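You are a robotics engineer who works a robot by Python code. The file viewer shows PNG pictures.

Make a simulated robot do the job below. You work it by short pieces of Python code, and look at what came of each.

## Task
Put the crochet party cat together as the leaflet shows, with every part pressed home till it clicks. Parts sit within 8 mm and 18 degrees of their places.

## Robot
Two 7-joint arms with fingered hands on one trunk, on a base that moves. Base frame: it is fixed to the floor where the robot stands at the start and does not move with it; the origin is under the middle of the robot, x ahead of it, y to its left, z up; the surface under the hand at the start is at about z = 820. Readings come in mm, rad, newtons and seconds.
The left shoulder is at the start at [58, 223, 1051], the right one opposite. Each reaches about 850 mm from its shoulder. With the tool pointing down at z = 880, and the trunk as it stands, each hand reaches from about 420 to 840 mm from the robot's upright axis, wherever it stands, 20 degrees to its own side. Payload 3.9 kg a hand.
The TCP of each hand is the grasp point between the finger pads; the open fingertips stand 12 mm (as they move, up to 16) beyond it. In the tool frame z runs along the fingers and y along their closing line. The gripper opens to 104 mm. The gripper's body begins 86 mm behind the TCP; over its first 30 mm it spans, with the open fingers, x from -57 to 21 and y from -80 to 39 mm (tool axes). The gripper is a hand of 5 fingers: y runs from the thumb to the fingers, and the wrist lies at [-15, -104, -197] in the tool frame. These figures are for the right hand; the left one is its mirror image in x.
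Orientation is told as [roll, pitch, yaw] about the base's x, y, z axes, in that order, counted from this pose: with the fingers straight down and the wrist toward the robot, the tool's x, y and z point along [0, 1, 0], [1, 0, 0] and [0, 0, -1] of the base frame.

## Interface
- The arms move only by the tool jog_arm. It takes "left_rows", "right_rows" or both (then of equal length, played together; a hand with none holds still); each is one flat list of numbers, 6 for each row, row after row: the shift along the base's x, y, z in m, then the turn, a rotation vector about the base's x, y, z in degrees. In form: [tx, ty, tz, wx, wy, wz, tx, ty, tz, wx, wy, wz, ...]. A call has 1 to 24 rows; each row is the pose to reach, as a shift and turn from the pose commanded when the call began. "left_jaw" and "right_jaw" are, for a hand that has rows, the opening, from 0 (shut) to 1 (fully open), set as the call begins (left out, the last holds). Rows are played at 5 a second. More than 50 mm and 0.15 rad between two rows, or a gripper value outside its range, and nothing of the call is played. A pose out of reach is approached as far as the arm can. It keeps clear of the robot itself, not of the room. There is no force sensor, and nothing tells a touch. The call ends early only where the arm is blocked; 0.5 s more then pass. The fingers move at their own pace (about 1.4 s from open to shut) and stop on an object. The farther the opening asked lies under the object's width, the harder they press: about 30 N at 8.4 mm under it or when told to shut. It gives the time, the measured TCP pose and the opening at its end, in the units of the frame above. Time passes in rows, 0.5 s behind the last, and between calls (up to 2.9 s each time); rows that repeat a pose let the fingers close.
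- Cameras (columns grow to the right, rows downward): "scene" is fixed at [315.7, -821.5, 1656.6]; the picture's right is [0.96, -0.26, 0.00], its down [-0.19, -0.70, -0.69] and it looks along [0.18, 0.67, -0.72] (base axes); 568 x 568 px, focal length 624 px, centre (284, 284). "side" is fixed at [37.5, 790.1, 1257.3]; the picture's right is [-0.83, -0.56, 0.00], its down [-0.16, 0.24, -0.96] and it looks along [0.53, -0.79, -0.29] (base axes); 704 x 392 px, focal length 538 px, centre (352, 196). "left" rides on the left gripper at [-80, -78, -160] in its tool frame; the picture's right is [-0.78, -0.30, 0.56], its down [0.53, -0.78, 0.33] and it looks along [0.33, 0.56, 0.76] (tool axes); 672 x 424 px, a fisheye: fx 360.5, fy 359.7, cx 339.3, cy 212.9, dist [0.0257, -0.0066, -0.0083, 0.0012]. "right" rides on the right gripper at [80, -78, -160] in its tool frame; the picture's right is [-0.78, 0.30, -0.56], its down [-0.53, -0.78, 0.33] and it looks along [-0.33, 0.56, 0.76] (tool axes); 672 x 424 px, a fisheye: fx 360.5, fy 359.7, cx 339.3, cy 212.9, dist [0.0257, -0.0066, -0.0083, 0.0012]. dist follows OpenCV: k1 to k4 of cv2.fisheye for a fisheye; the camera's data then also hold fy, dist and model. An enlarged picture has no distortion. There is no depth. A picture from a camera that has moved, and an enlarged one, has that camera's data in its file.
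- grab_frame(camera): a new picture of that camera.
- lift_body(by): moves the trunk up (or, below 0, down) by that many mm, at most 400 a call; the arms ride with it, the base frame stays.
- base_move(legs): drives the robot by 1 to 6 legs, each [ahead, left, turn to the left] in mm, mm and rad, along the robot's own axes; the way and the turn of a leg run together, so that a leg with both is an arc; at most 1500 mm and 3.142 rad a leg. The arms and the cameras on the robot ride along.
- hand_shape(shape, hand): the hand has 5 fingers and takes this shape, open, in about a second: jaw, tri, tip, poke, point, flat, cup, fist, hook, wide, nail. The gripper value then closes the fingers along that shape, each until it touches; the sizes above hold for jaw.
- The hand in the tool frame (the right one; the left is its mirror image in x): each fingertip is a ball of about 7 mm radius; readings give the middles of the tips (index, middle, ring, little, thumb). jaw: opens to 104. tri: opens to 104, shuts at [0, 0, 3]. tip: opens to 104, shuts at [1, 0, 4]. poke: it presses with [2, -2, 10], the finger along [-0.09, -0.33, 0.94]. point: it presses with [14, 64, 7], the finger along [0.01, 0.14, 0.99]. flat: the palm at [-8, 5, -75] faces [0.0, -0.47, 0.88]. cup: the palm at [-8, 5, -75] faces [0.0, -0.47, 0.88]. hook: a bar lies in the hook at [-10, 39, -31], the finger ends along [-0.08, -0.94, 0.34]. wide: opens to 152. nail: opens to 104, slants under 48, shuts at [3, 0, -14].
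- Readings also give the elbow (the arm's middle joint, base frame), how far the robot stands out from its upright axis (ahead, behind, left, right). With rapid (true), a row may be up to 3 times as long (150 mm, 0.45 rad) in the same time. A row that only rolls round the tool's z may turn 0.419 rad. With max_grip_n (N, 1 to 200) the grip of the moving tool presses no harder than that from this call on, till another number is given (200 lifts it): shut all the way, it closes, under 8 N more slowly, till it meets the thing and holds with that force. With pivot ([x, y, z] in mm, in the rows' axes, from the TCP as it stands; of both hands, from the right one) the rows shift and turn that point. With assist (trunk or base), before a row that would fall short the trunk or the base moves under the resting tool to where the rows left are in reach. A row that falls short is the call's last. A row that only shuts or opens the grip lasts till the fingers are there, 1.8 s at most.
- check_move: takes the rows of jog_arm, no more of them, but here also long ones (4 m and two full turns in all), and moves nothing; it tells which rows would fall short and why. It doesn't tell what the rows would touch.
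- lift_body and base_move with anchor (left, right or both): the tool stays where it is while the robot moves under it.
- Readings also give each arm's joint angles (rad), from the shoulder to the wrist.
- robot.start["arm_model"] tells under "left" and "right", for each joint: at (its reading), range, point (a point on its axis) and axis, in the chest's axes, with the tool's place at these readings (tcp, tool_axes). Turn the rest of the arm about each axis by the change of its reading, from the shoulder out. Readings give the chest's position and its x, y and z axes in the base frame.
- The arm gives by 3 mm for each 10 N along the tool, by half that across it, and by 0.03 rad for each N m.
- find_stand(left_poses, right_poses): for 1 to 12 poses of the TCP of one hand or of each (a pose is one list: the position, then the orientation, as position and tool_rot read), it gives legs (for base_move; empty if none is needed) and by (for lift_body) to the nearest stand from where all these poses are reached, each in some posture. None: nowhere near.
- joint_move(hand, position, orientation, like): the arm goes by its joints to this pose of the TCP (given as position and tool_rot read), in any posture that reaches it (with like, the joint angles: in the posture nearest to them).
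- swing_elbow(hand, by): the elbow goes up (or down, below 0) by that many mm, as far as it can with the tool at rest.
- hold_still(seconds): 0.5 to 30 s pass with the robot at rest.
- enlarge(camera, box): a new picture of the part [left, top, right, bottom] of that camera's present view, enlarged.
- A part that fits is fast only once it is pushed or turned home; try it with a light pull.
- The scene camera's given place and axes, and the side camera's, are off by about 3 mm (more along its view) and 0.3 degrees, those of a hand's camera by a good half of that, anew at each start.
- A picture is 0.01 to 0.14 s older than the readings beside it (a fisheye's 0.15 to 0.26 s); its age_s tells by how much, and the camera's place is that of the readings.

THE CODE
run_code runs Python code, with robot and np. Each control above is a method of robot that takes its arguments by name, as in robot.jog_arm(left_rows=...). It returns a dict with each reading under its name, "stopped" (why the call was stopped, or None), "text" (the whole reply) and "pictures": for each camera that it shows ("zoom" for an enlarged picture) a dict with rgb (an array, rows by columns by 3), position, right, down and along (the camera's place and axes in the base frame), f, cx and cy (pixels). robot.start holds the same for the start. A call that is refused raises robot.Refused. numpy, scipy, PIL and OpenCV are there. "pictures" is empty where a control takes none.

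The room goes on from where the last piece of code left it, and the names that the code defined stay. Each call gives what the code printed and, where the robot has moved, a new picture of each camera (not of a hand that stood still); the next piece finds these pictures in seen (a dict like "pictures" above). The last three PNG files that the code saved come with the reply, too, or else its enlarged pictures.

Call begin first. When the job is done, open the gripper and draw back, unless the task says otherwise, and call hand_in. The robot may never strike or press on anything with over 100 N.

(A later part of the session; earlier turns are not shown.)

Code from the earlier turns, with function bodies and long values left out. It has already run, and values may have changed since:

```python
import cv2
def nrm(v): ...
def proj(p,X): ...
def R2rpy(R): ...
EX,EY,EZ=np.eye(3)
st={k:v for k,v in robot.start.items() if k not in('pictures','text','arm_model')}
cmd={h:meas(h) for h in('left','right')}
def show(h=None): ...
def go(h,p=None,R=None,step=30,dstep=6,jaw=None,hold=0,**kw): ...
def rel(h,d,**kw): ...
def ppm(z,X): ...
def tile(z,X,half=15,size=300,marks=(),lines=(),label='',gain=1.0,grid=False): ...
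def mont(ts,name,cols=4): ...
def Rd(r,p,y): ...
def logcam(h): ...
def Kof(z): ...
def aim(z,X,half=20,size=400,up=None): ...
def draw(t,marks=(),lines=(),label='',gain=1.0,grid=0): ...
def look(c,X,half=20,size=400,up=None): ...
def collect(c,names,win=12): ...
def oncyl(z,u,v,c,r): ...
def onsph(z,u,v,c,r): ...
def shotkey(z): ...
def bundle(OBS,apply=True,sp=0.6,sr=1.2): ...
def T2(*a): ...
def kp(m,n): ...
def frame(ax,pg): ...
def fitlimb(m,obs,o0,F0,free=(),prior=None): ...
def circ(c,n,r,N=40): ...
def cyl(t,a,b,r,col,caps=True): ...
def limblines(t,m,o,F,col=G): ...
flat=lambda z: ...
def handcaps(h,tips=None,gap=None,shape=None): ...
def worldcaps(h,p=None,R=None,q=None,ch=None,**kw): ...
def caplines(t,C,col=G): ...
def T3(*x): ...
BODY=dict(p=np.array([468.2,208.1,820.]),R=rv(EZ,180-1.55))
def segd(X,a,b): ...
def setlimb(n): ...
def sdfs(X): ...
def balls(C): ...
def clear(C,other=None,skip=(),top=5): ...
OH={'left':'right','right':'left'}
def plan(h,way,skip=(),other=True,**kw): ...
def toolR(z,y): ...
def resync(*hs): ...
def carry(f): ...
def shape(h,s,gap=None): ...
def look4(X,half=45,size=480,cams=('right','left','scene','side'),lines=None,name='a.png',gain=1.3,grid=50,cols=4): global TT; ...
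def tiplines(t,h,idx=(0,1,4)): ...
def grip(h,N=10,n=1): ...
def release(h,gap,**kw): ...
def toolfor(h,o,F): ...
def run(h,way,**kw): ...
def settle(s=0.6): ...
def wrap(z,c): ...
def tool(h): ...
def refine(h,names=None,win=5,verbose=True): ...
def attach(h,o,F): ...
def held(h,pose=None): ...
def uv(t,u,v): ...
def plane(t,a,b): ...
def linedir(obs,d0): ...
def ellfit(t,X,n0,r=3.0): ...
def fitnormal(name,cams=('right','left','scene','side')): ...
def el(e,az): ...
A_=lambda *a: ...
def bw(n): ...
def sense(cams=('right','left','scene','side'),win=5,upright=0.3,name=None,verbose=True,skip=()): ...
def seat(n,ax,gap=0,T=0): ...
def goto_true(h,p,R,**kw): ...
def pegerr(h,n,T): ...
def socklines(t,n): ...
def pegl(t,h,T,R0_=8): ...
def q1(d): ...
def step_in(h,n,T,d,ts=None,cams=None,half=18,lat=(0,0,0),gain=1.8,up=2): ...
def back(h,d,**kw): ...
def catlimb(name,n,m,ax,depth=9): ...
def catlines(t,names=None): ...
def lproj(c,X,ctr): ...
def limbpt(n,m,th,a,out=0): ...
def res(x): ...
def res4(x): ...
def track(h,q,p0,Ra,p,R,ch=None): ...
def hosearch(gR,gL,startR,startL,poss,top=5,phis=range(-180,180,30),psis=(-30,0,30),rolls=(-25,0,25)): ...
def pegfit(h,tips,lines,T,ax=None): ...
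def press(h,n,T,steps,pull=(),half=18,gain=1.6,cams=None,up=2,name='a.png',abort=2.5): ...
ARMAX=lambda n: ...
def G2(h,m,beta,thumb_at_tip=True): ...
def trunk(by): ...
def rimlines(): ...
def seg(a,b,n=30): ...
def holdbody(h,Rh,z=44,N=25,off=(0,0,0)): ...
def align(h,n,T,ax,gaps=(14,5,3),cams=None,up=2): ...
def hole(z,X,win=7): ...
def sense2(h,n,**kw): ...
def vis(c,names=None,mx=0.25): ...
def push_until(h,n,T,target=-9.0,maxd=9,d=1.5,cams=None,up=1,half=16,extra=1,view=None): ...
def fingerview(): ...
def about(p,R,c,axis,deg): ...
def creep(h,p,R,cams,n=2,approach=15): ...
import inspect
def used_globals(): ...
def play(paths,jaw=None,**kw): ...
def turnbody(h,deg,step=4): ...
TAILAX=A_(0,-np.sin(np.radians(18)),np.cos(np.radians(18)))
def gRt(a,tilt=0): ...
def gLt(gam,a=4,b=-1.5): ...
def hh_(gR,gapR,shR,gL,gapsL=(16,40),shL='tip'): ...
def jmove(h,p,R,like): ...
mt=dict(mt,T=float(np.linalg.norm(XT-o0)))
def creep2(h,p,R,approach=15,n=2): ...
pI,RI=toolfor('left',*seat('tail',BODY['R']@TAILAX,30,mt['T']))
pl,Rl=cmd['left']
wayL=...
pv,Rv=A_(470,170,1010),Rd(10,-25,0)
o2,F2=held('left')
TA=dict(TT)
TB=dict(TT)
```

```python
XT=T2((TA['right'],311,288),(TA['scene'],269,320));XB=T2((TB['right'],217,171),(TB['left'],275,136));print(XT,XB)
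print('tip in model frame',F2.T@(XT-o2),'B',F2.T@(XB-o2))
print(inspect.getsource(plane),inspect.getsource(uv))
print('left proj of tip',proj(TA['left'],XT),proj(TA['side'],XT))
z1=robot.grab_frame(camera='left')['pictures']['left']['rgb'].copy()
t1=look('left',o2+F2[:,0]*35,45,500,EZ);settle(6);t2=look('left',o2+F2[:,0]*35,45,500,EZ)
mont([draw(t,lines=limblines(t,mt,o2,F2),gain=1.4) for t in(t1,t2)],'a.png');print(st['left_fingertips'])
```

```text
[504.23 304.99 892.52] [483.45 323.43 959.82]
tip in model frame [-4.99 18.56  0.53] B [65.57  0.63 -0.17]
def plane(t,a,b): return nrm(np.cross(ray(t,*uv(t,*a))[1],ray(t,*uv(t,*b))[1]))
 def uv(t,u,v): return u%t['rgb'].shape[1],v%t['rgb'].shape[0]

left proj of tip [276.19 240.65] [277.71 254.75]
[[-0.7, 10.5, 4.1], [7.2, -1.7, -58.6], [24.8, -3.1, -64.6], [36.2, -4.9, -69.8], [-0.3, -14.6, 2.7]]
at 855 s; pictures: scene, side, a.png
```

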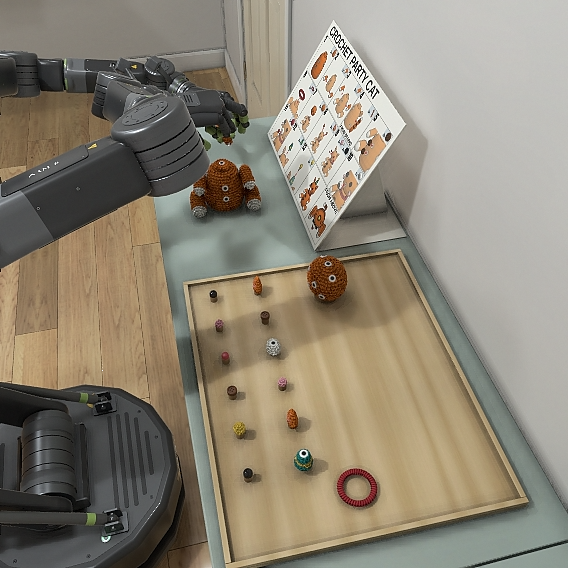

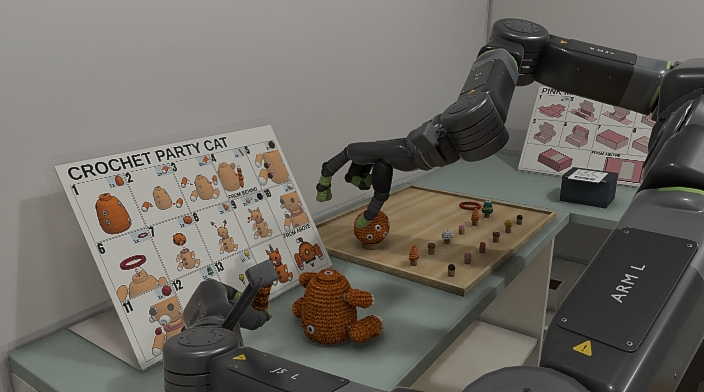

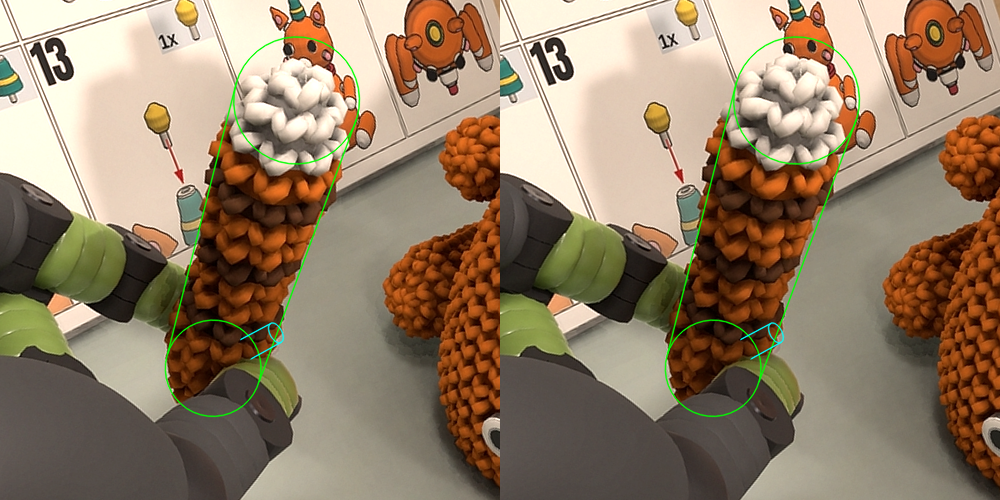

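```python
pg_=linedir([(TA['right'],(240,251),(311,287)),(TA['scene'],(1225,262),(1229,320))],F2[:,1])
print(F2.T@pg_)
pg_=nrm(pg_+F2[:,1]);mt['T']=18.0
on=XT-mt['T']*pg_;Fn=frame(XB-on,pg_);on=XT-mt['T']*Fn[:,1];print(F2.T@Fn);attach('left',on,Fn)
pI,RI=toolfor('left',*seat('tail',BODY['R']@TAILAX,20,mt['T']));print(pI,np.degrees(R2rpy(RI)))
goto_true('left',pI,RI,step=12);settle()
Rn=Rd(12,0,-4);c0=BODY['p']+[0,0,99.5]
plan('right',[(c0+[0,-10,50],Rn),(c0-3.5*Rn[:,2],Rn)])
go('right',c0+[0,-10,50],Rn,step=20);settle();sense()
creep('right',c0-3.5*Rn[:,2],Rn,cams=('right','left','scene'),n=1,approach=15)
grip('right',5);grip('right',20);settle();sense(upright=1);pegerr('left','tail',mt['T'])
look4(bw('tail')[0]+bw('tail')[1]*12,half=28,size=480,lines=lambda t:socklines(t,'tail')+pegl(t,'left',mt['T']),gain=1.5)
```

```text
dir [-0.13 -0.99  0.05] res deg [0. 0.]
[ 0.08  1.   -0.04]
[[ 1.   -0.    0.01]
 [ 0.    1.    0.02]
 [-0.01 -0.02  1.  ]]
[473.54 293.87 858.35] [-59.35 -17.37  -3.35]
right [470.55 198.28 969.57] ik True mg 0.25 [(42.7, 'body', 't4'), (50.6, 'cat_armR', 't4'), (50.7, 'cat_armL', 't1'), (99.9, 'cat_legL', 't1')]
right [470.5  207.55 923.  ] ik True mg 0.21 [(4.3, 'cat_armR', 't4'), (4.8, 'cat_armL', 't1'), (9.2, 'body', 't1'), (53.9, 'cat_legL', 't1')]
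every row is in reach
seen right:neck left:tail scene:neck scene:btnU scene:btnD side:neck side:tail +4 static
body [470.57 208.29 820.05] rpy [ -0.02  -0.06 -94.09] moved [ 0.02  0.01 -0.03 -0.02 -0.02  0.01] {'right': [1.02, -0.85, -0.32], 'left': [2.28, 0.18, -2.46]}
err [-0.64  0.61  1.35]
final err [ 0.31 -0.14 -0.7 ]
right gap 32.7 [[9.4, 20.7, 4.4], [-8.3, 28.3, 4.3], [-24.9, -5.7, -62.0], [-37.2, -7.0, -67.1], [0.0, -23.0, 3.0]]
right gap 29.5 [[8.8, 19.2, 3.4], [-8.1, 28.3, 3.2], [-24.3, -5.4, -65.6], [-36.5, -4.8, -69.6], [0.5, -21.7, 2.8]]
seen right:neck left:tail scene:neck(0.4) scene:btnU scene:btnD side:tail +2 static
body [470.34 208.47 820.05] rpy [  0.53   0.27 -92.96] moved [-0.13  0.07  0.05  0.28 -0.56  0.97] {'right': [0.15, -0.48, 1.01], 'left': [2.05, 0.24, -2.31]}
gap 19.81 lateral [ 2.07 -0.07 -1.46] angle 1.0 ax in body [ 0.01 -0.31  0.95]
at 868 s; pictures: scene, right, left, side, z.png, a.png
```

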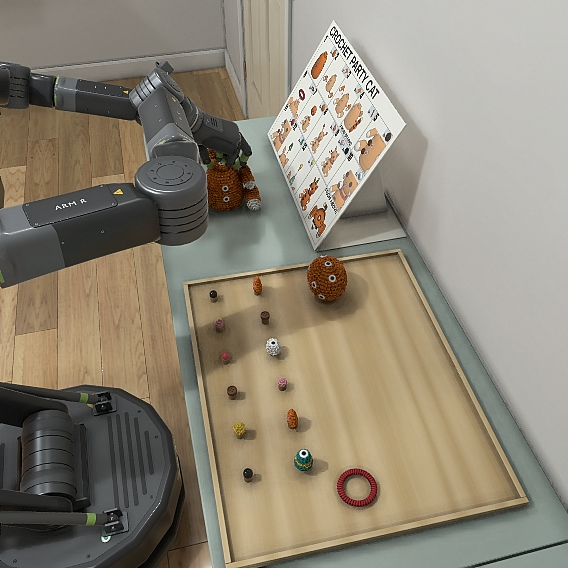

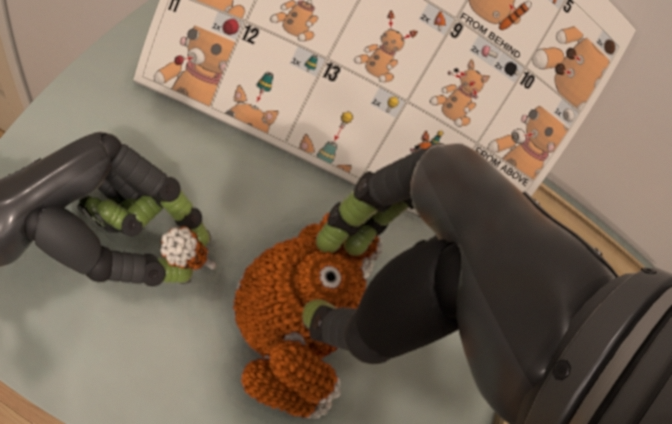

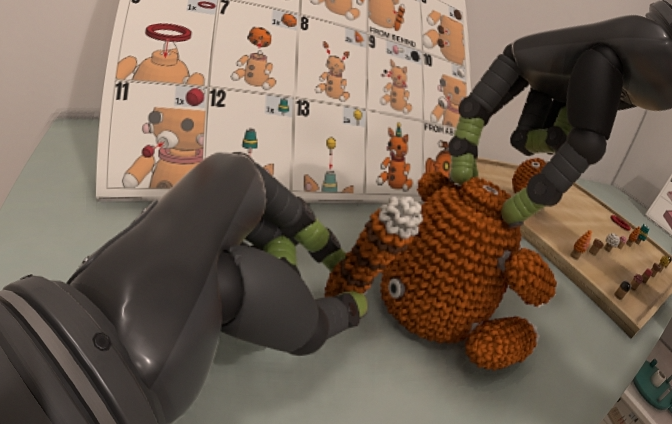

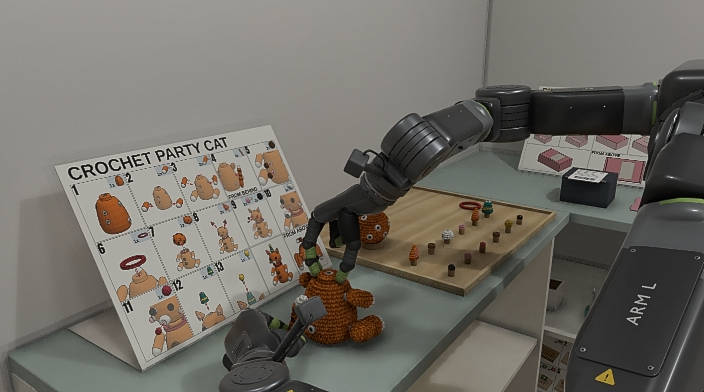

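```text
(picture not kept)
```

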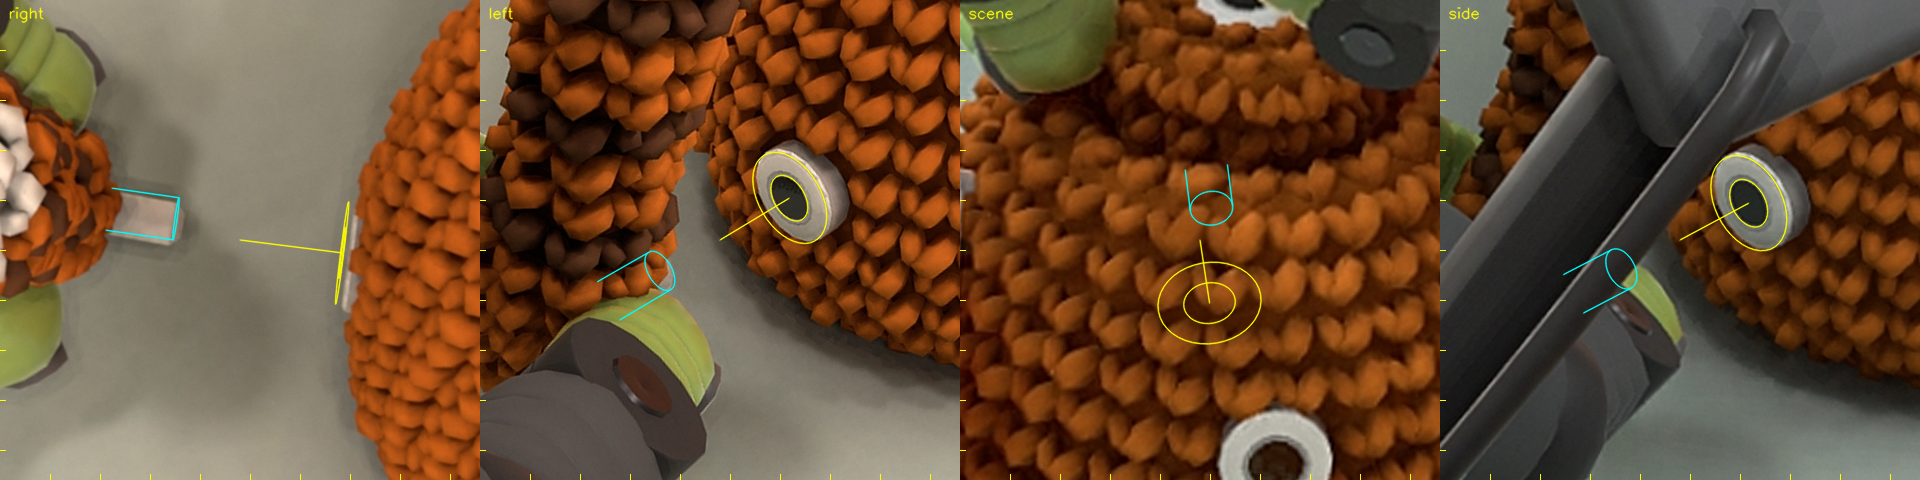

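```python
rel('right',[0,0,-4.5],step=2);settle();sense(upright=0.5);show('right')
align('left','tail',mt['T'],TAILAX,gaps=(10,5,3.5),cams=('left','right','scene','side'),up=0.5)
look4(bw('tail')[0]+bw('tail')[1]*3,half=16,size=520,cams=('right','left','side'),lines=lambda t:socklines(t,'tail')[:2]+pegl(t,'left',mt['T']),gain=1.8)
```

```text
seen right:neck left:tail scene:btnU scene:btnD side:tail +2 static
body [470.12 207.99 820.03] rpy [  0.04  -0.09 -93.44] moved [-0.22 -0.48 -0.02 -0.33  0.51 -0.48] {'right': [0.85, -0.38, 4.73], 'left': [1.4, -0.32, -2.51]}
right p [470.2 208.7 922.3] err [0.41 0.91 4.43] rerr [ 0.41 -0.49  0.21] gap 29.8 q [ 1.56 -0.17 -1.6   1.41  0.82 -1.43  1.79]
gap 11.02 lateral [-0.39  0.01  0.53] angle 0.3 ax in body [ 0.02 -0.31  0.95]
gap 2.95 lateral [-0.97  0.04  1.49] angle 0.4 ax in body [ 0.01 -0.31  0.95]
gap 4.16 lateral [ 0.6  -0.05  0.62] angle 0.2 ax in body [ 0.02 -0.32  0.95]
at 873 s; pictures: scene, left, side, z.png, a.png
```

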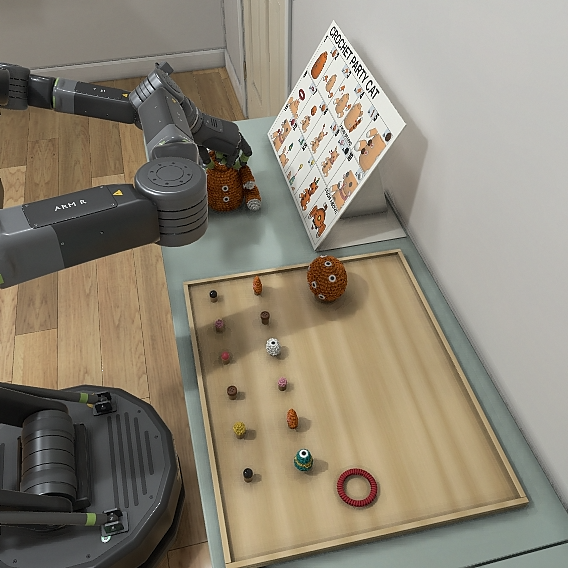

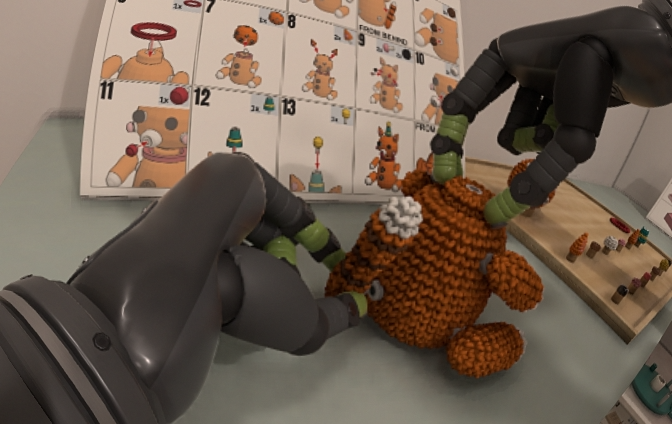

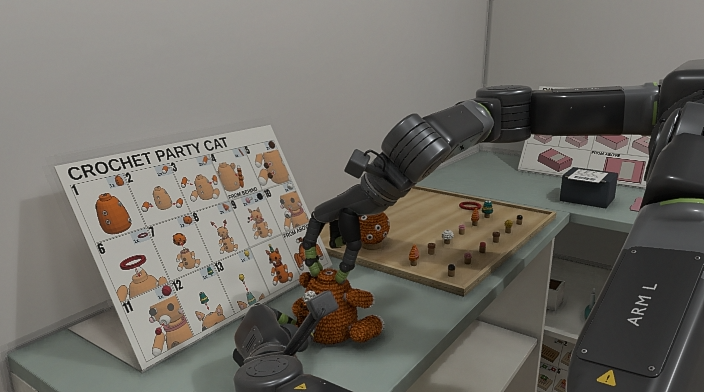

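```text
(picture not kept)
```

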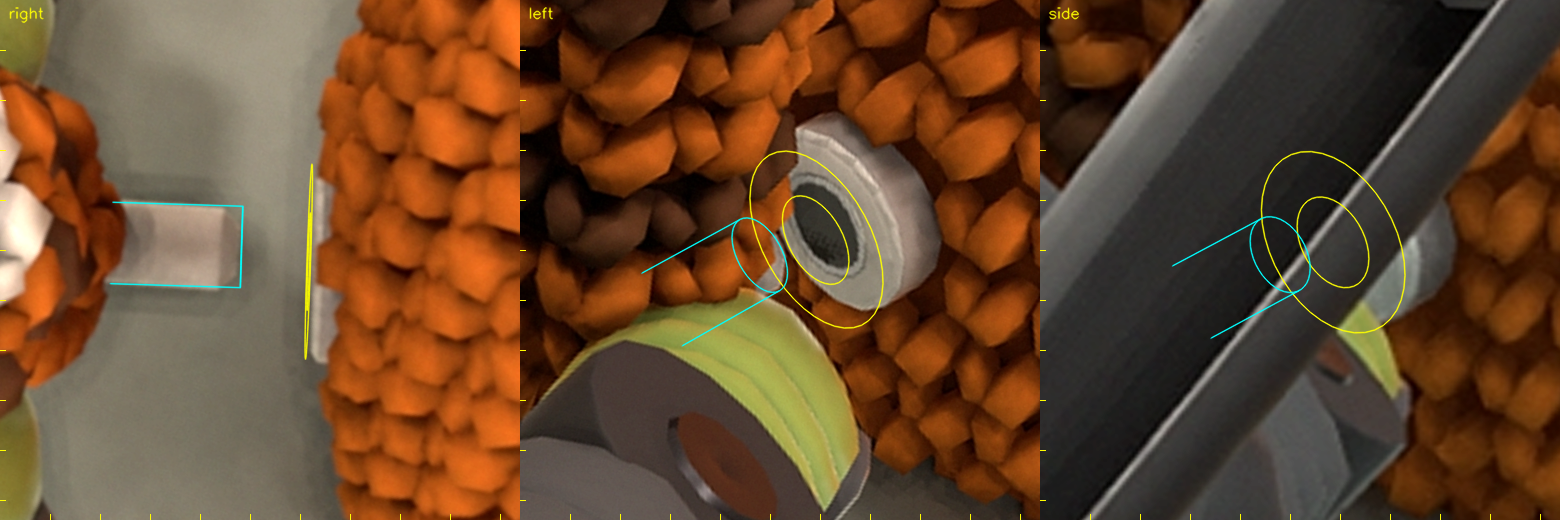

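```python
def reloff(obs,X,n):
    """obs: (tile,(u,v) of peg tip,(u,v) of hole centre) -> hole minus tip, in mm"""
    A=[];b=[]
    for t,a,c in obs:
        J=np.array([(proj(t,X+d)-proj(t,X)) for d in np.eye(3)]).T;s_=ppm(t,X)
        A+=list(J/s_);b+=list((np.array(uv(t,*c))-uv(t,*a))/s_)
    d,*_=np.linalg.lstsq(np.array(A),np.array(b),rcond=None);lat=d-(d@n)*n
    print('gap %.2f'%-(d@n),'move',lat,'res',np.array(A)@d-b);return lat,-(d@n)
lat,g_=reloff([(TT['right'],(240,248),(314,269)),(TT['left'],(759,255),(824,222))],*bw('tail'))
rel('left',lat*0.75-bw('tail')[1]*2);settle();sense(upright=0.5,verbose=False);pegerr('left','tail',mt['T'])
look4(bw('tail')[0]+bw('tail')[1]*3,half=16,size=520,cams=('right','left'),lines=lambda t:socklines(t,'tail')[:2]+pegl(t,'left',mt['T']),gain=1.8)
```

```text
gap 4.47 move [-1.35  0.07  0.97] res [-0.09 -0.15  0.17  0.06]
gap 1.62 lateral [-0.14 -0.01  1.18] angle 0.2 ax in body [ 0.02 -0.32  0.95]
at 874 s; pictures: scene, side, z.png, a.png
```

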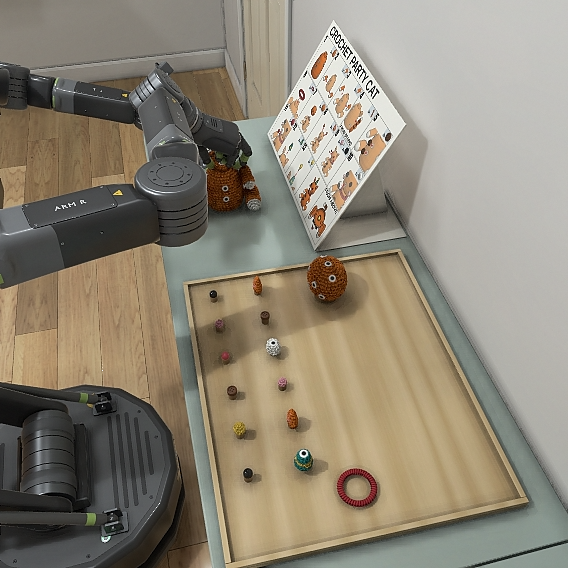

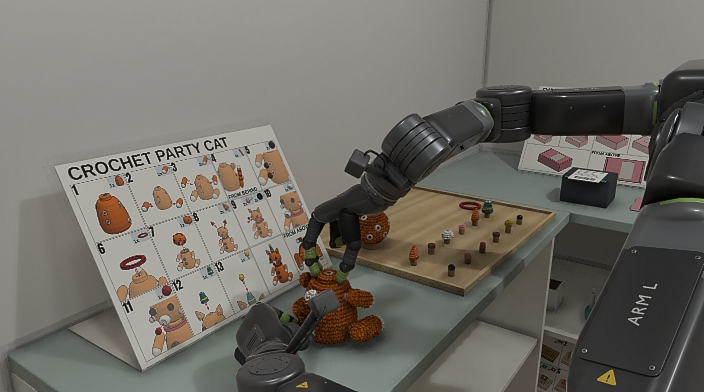

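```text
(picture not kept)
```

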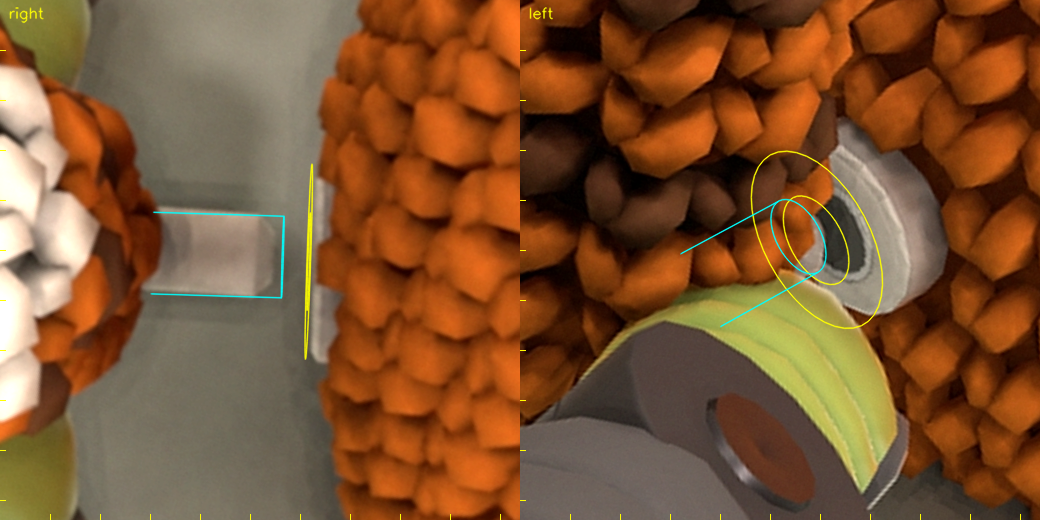

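```python
lat,g_=reloff([(TT['right'],(274,255),(314,269)),(TT['left'],(793,239),(830,227))],*bw('tail'))
def steps(h,n,T,ds,view,half=16,gain=1.7,up=0.5,cams=None,stop=2.5,name='a.png',lat=None,size=280):
    ts=[];s0,nn=bw(n);c0_=cmd[h][0].copy();t0_=tool(h)[0].copy();o_,F_=held(h);g0=(o_+T*F_[:,1]-s0)@nn
    for i,d in enumerate(ds):
        rel(h,-nn*d+(lat if lat is not None and i==0 else 0),step=2);settle(0.5);sense(cams=cams or (h,OH[h],'scene'),upright=up,verbose=False,skip=(n,),win=4)
        o_,F_=held(h);s_,n2=bw(n);g=(o_+T*F_[:,1]-s_)@n2;gc=g0-(c0_-cmd[h][0])@nn
        print('cmd %.1f gap %.2f socket moved %.2f hand lag %.2f'%(gc,g,-(s_-s0)@nn,(tool(h)[0]-t0_-(cmd[h][0]-c0_))@nn),'grip',st[h+'_finger_gap'])
        ts.append([look(v,s0+nn*3,half,size,EZ) for v in view]);ts[-1]=[draw(t,gain=gain,label='%.1f/%.1f'%(gc,g),lines=socklines(t,n)[:1]) for t in ts[-1] if t is not None]
        if d>0 and g>-5 and g-gc>stop: print('BLOCKED early');break
    mont([r[j] for j in range(len(ts[0])) for r in ts],name,len(ts))
steps('left','tail',mt['T'],[1.5,2,2.5,2.5],('right','left'),lat=lat*0.85)
```

```text
gap 2.45 move [-0.81  0.05  0.13] res [-0.03 -0.05  0.06  0.02]
cmd 0.1 gap -0.14 socket moved 0.00 hand lag -0.26 grip 8.1
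cmd -1.9 gap -0.67 socket moved 0.01 hand lag 1.18 grip 8.1
cmd -4.4 gap -3.15 socket moved 0.06 hand lag 1.16 grip 8.0
cmd -6.9 gap -6.26 socket moved 0.03 hand lag 0.57 grip 8.0
at 879 s; pictures: scene, left, side, z.png, a.png
```

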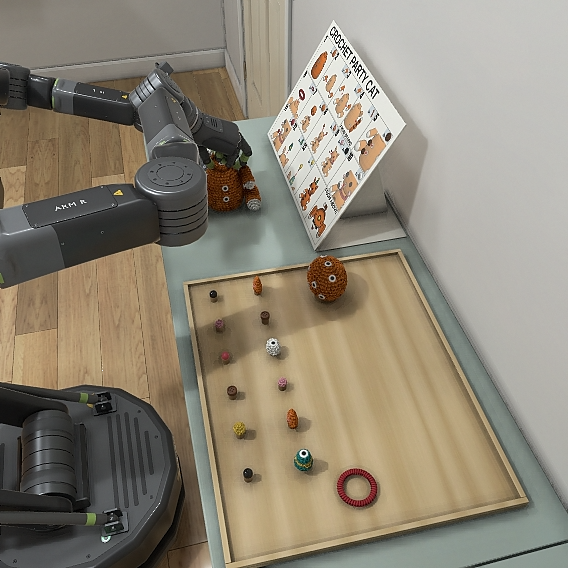

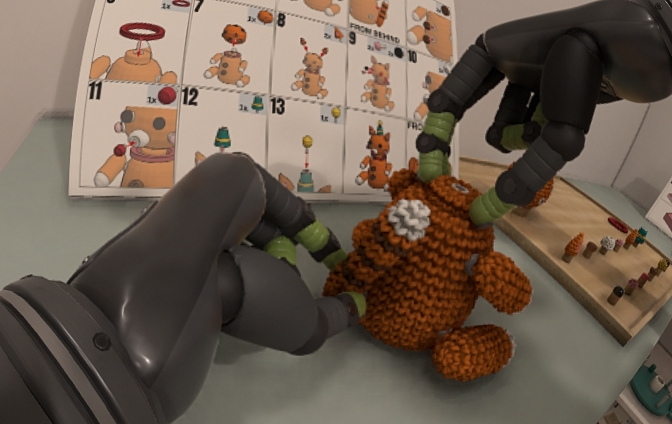

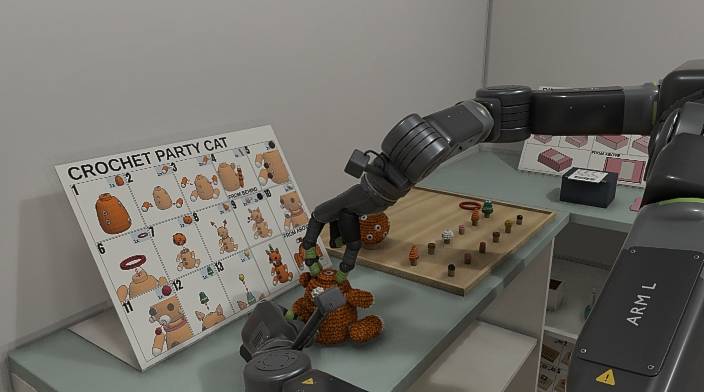

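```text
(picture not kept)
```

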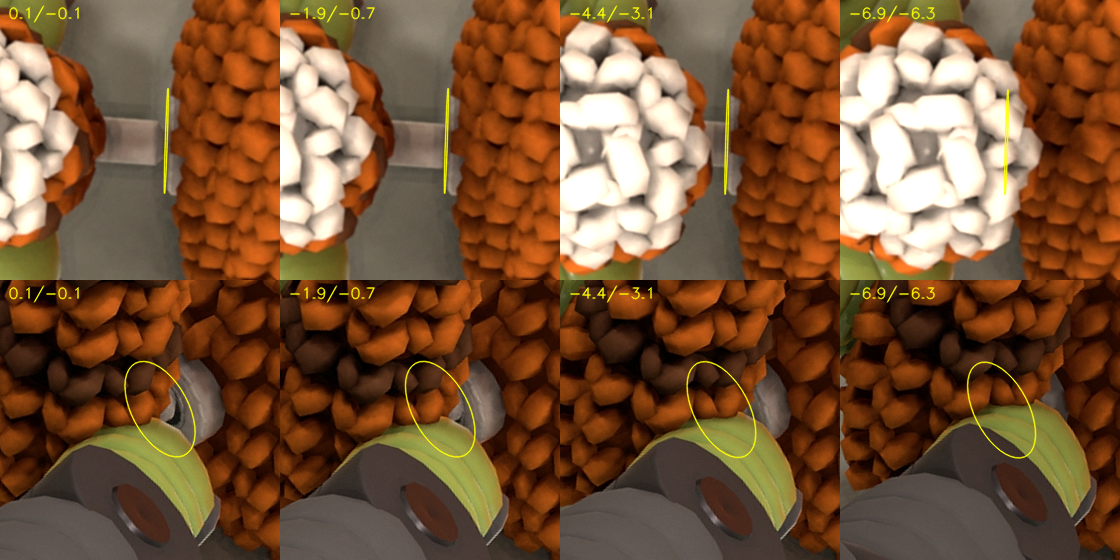

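```python
def whitetip(c,X,half=25):
    t=look(c,X,half,300,EZ);im=t['rgb'].astype(int);mk=((im.min(2)>0.72*im.max(2))&(im.min(2)>130)).astype(np.uint8)
    mk=cv2.morphologyEx(mk,cv2.MORPH_CLOSE,np.ones((15,15),np.uint8));n_,lb,sts,cen=cv2.connectedComponentsWithStats(mk)
    i=1+np.argmin(np.linalg.norm(cen[1:]-150,axis=1)+1000*(sts[1:,4]<2000));return t,cen[i]
def tailtilt():
    o_,F_=held('left');X=o_+F_[:,0]*71;t,c_=whitetip('left',X);J=proj(t,X+F_[:,1])-proj(t,X);d=(c_-proj(t,X))@J/(J@J);return d/61*57.3
print(tailtilt())
grip('left',30)
for i in range(3):
    steps('left','tail',mt['T'],[1.5],('right','left'),half=30,name='a.png' if i==2 else 'z.png',size=450);print('tilt',tailtilt())
```

```text
4.626744428519204
left gap 6.9 [[-1.4, 11.5, 4.0], [7.2, -1.7, -58.6], [24.8, -3.1, -64.6], [36.2, -4.9, -69.8], [0.1, -13.4, 3.4]]
cmd -7.8 gap -7.01 socket moved 0.11 hand lag 0.64 grip 7.0
tilt 5.995300177303069
cmd -8.5 gap -6.78 socket moved 0.23 hand lag 1.48 grip 7.0
tilt 4.875335478305977
cmd -8.3 gap -7.55 socket moved 0.47 hand lag 0.26 grip 7.0
tilt 5.556527599597959
at 883 s; pictures: scene, side, z.png, a.png
```

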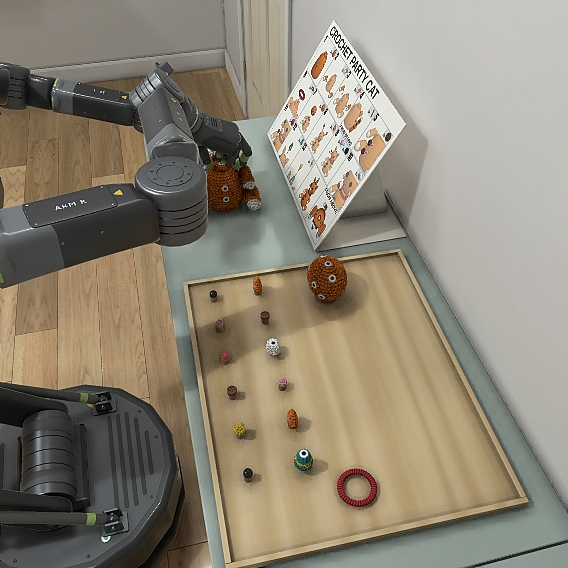

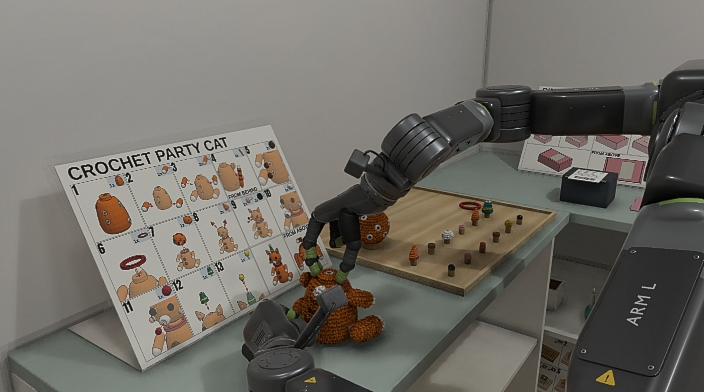

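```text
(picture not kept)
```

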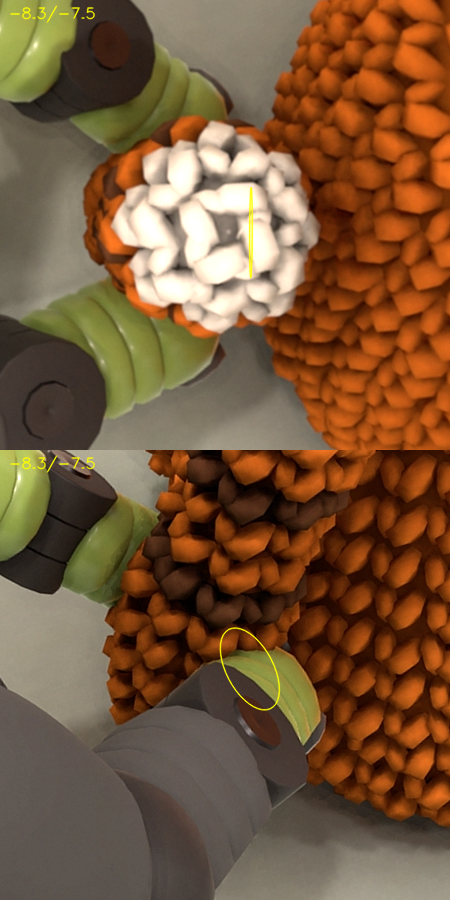

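```python
dn=-(BODY['R']@TAILAX)
for i in range(3):
    steps('left','tail',mt['T'],[0.3],('right','left'),half=30,name='a.png' if i==2 else 'z.png',size=450,lat=dn*1.1);print('tilt',tailtilt());pegerr('left','tail',mt['T'])
show()
```

```text
cmd -7.9 gap -7.72 socket moved 0.93 hand lag -0.75 grip 7.0
tilt 4.92221017689263
gap -7.72 lateral [ 0.91 -0.05  1.79] angle 1.5 ax in body [ 0.01 -0.32  0.95]
cmd -8.0 gap -7.99 socket moved 0.06 hand lag -0.00 grip 7.0
tilt 5.962703920745246
gap -7.99 lateral [ 1.37 -0.06  1.35] angle 1.5 ax in body [ 0.01 -0.32  0.95]
cmd -8.3 gap -8.29 socket moved 0.01 hand lag 0.02 grip 7.0
tilt 2.5368358037312246
gap -8.29 lateral [ 2.24 -0.08  0.98] angle 1.6 ax in body [ 0.01 -0.32  0.95]
left p [470.8 262.8 859.6] err [1.77 0.13 2.99] rerr [-0.02 -0.27  0.3 ] gap 7.0 q [ 0.19  1.08 -0.44  1.65 -0.55  0.53  2.47]
right p [469.4 207.  920.7] err [-0.39 -0.79  2.83] rerr [ 0.43 -0.2  -0.02] gap 27.4 q [ 1.55 -0.17 -1.6   1.41  0.83 -1.43  1.79]
at 886 s; pictures: scene, side, z.png, a.png
```

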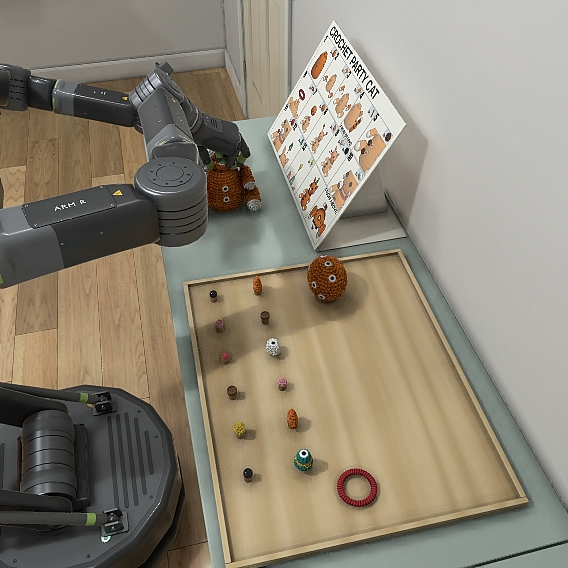

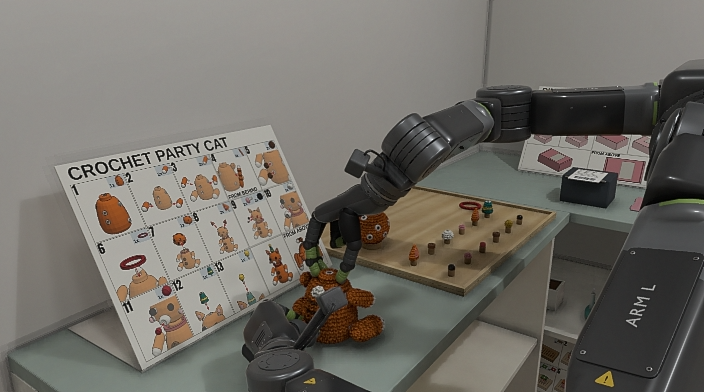

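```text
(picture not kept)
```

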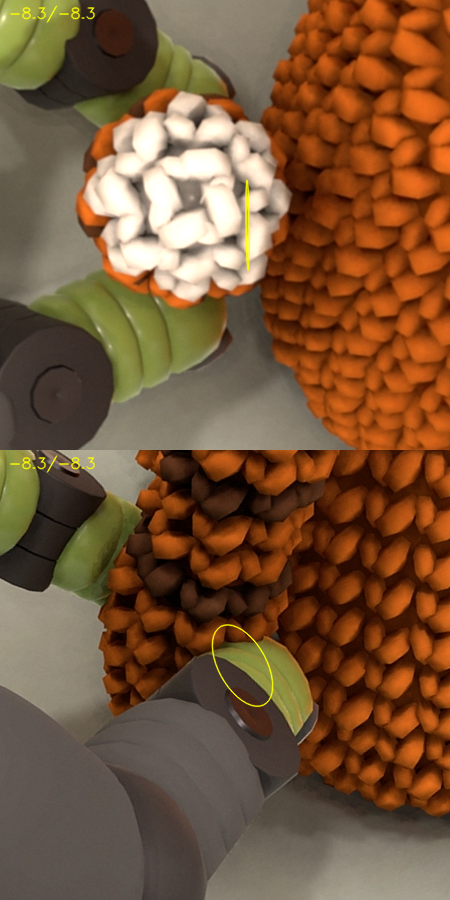

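```python
steps('left','tail',mt['T'],[1.2,1.2,-2.5,-2.5,-2,-2,-1.5],('right',),half=24,size=260,lat=A_(-0.8,0,0));print('tilt',tailtilt());show()
```

```text
cmd -9.5 gap -8.57 socket moved 0.03 hand lag 0.90 grip 7.0
cmd -10.7 gap -8.97 socket moved 0.11 hand lag 1.64 grip 7.2
cmd -8.2 gap -8.29 socket moved 0.10 hand lag -0.16 grip 7.2
cmd -5.7 gap -8.13 socket moved 0.03 hand lag -2.40 grip 7.1
cmd -3.7 gap -6.06 socket moved 0.02 hand lag -2.31 grip 7.1
cmd -1.7 gap -4.18 socket moved -0.14 hand lag -2.28 grip 7.2
cmd -0.2 gap -2.42 socket moved -0.22 hand lag -1.94 grip 7.1
tilt -3.1289706515567985
left p [469.6 269.7 855.9] err [ 1.13 -1.06 -0.84] rerr [-0.16  0.26 -0.04] gap 7.1 q [ 0.19  1.08 -0.44  1.62 -0.54  0.56  2.46]
right p [469.6 207.5 920.6] err [-0.19 -0.29  2.73] rerr [-0.01  0.    0.09] gap 27.6 q [ 1.57 -0.18 -1.61  1.4   0.85 -1.42  1.79]
at 894 s; pictures: scene, left, side, z.png, a.png
```

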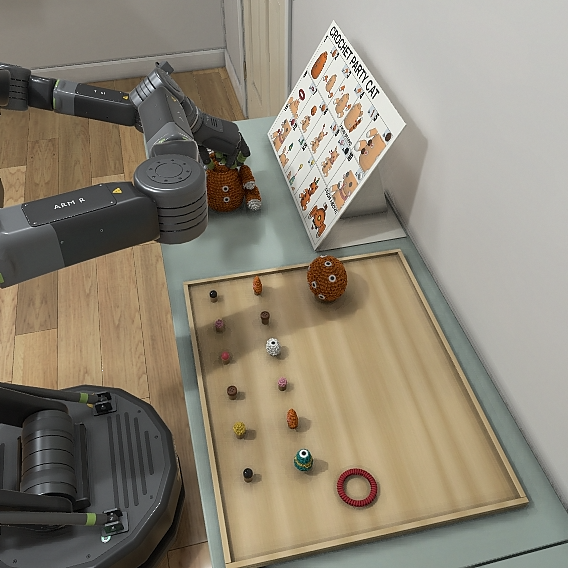

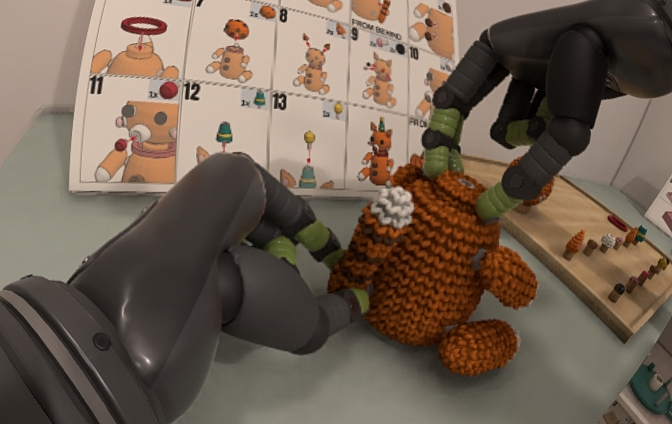

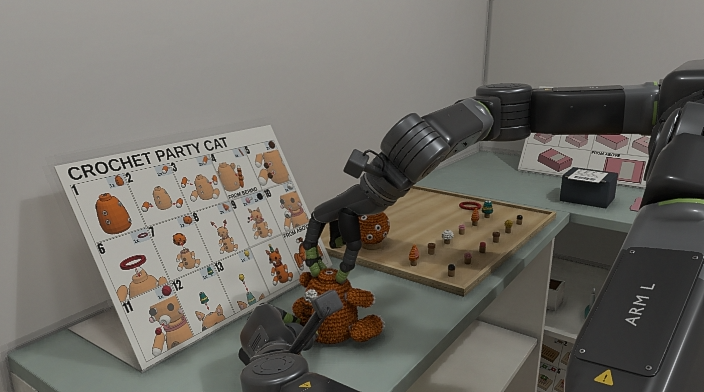

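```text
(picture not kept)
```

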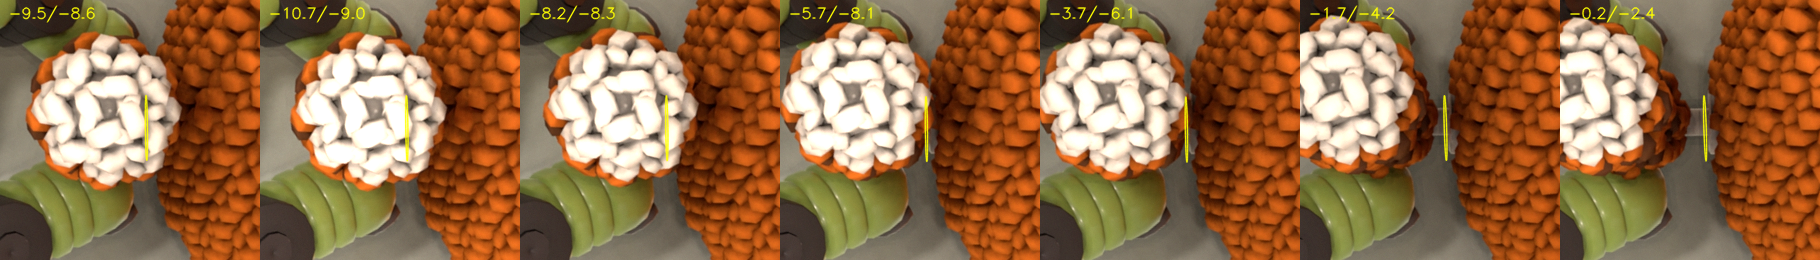

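```python
rel('left',bw('tail')[1]*9,step=3);settle();sense(upright=0.5);o2,F2=held('left');pegerr('left','tail',mt['T']);show('left');print(st['left_fingertips'])
look4(bw('tail')[0]+bw('tail')[1]*8,half=22,size=520,cams=('right','left','side'),lines=lambda t:socklines(t,'tail')[:2]+pegl(t,'left',mt['T']),gain=1.8);TA=dict(TT)
look4(o2+F2[:,0]*35,half=55,size=480,lines=lambda t:limblines(t,mt,o2,F2),gain=1.5,name='b.png');TB=dict(TT)
```

```text
seen right:neck scene:neck scene:btnU scene:btnD +1 static
body [469.15 206.76 819.84] rpy [ -0.12  -0.12 -91.73] moved [ 0.06 -0.1  -0.01 -0.02 -0.01 -0.08] {'right': [-0.07, -0.93, 3.63], 'left': [0.6, -0.6, -0.93]}
gap 6.65 lateral [ 0.3   0.02 -1.93] angle 2.0 ax in body [ 0.01 -0.31  0.95]
left p [470.6 279.6 856.4] err [ 1.87 -0.16 -0.48] rerr [ 0.17  0.18 -0.05] gap 6.7 q [ 0.17  1.07 -0.4   1.6  -0.57  0.6   2.48]
[[-1.2, 11.3, 4.0], [7.2, -1.7, -58.6], [24.8, -3.1, -64.6], [36.2, -4.9, -69.8], [6.8, -11.6, 2.2]]
at 895 s; pictures: scene, left, side, z.png, a.png, b.png
```

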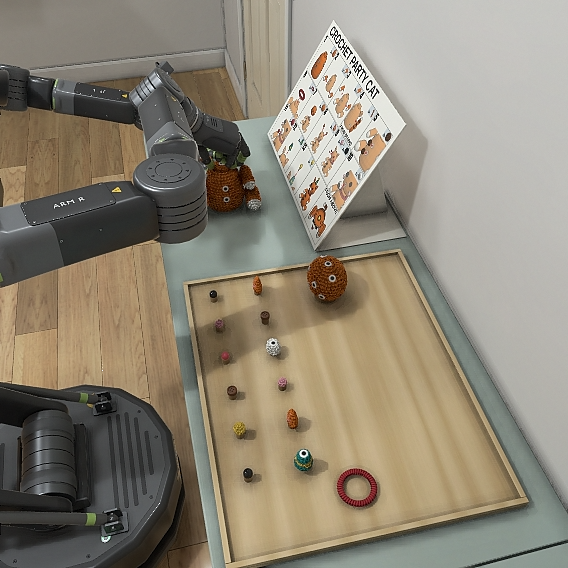

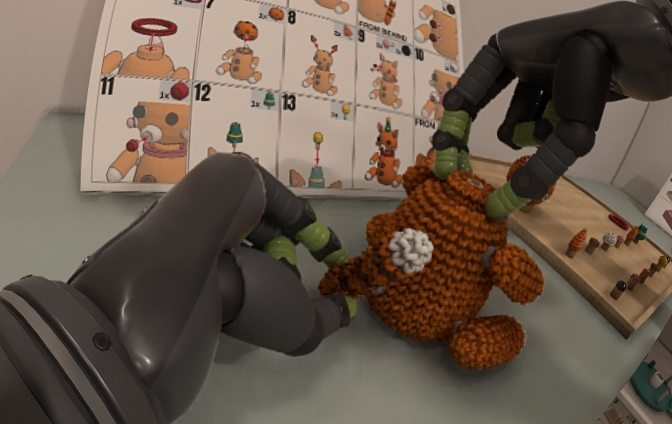

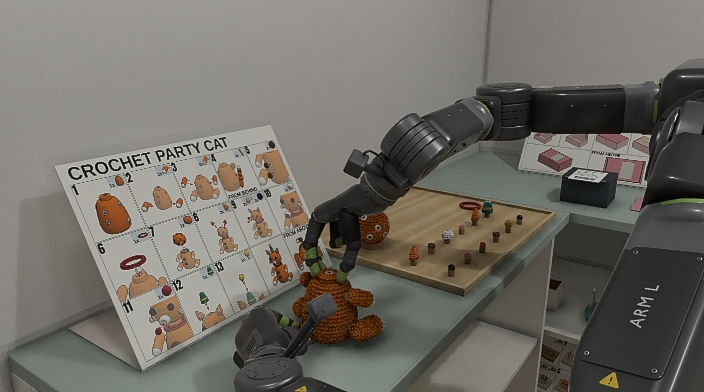

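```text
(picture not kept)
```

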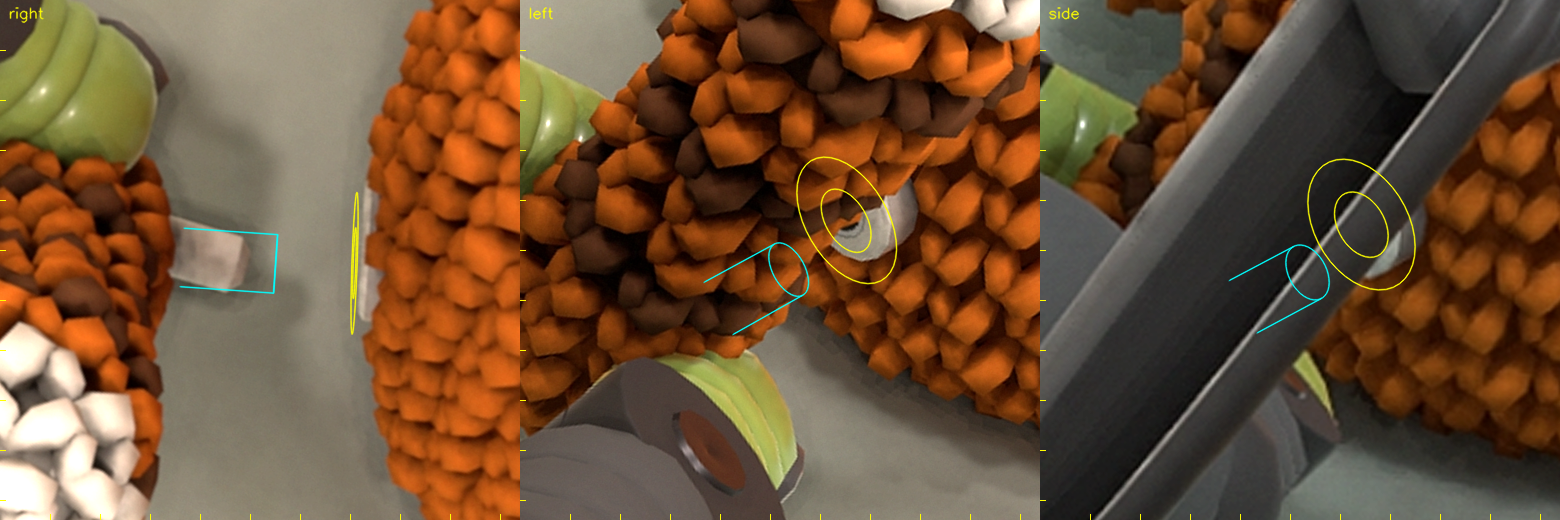

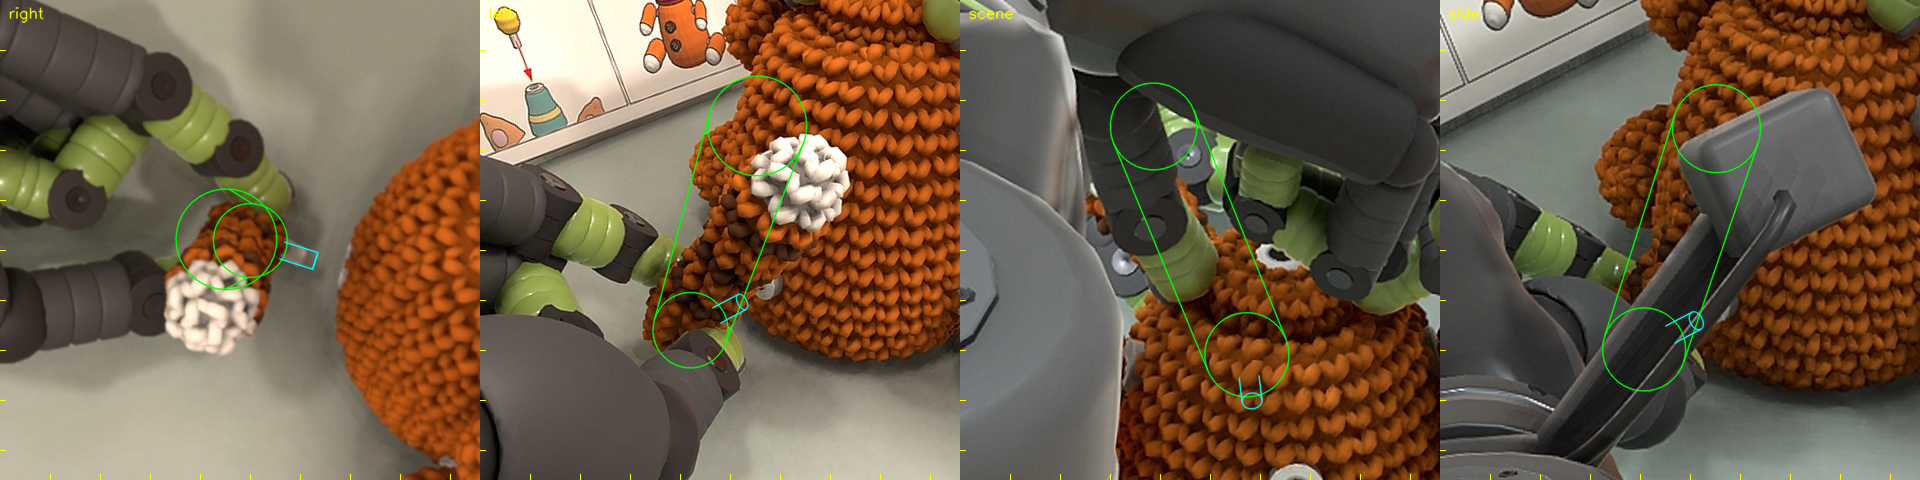

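```python
go('left',jaw=0,max_grip_n=12);print(st['left_fingertips'],st['left_finger_gap']);settle(1.5);print(st['left_fingertips'],st['left_finger_gap'])
sense(upright=0.5,verbose=False);o2,F2=held('left')
look4(o2+F2[:,0]*30,half=50,size=520,cams=('right','left','side'),gain=1.6,name='b.png');TB=dict(TT)
look4(bw('tail')[0]+bw('tail')[1]*12,half=24,size=520,cams=('right','left','side'),gain=1.8);TA=dict(TT)
```

```text
[[-1.2, 11.3, 4.0], [7.2, -1.7, -58.6], [24.8, -3.1, -64.6], [36.2, -4.9, -69.8], [-4.0, -14.2, 3.0]] 7.9
[[-4.2, 10.7, 5.5], [7.2, -1.7, -58.6], [24.8, -3.1, -64.6], [36.2, -4.9, -69.8], [-4.4, -14.3, 2.6]] 8.3
at 898 s; pictures: scene, side, z.png, b.png, a.png
```

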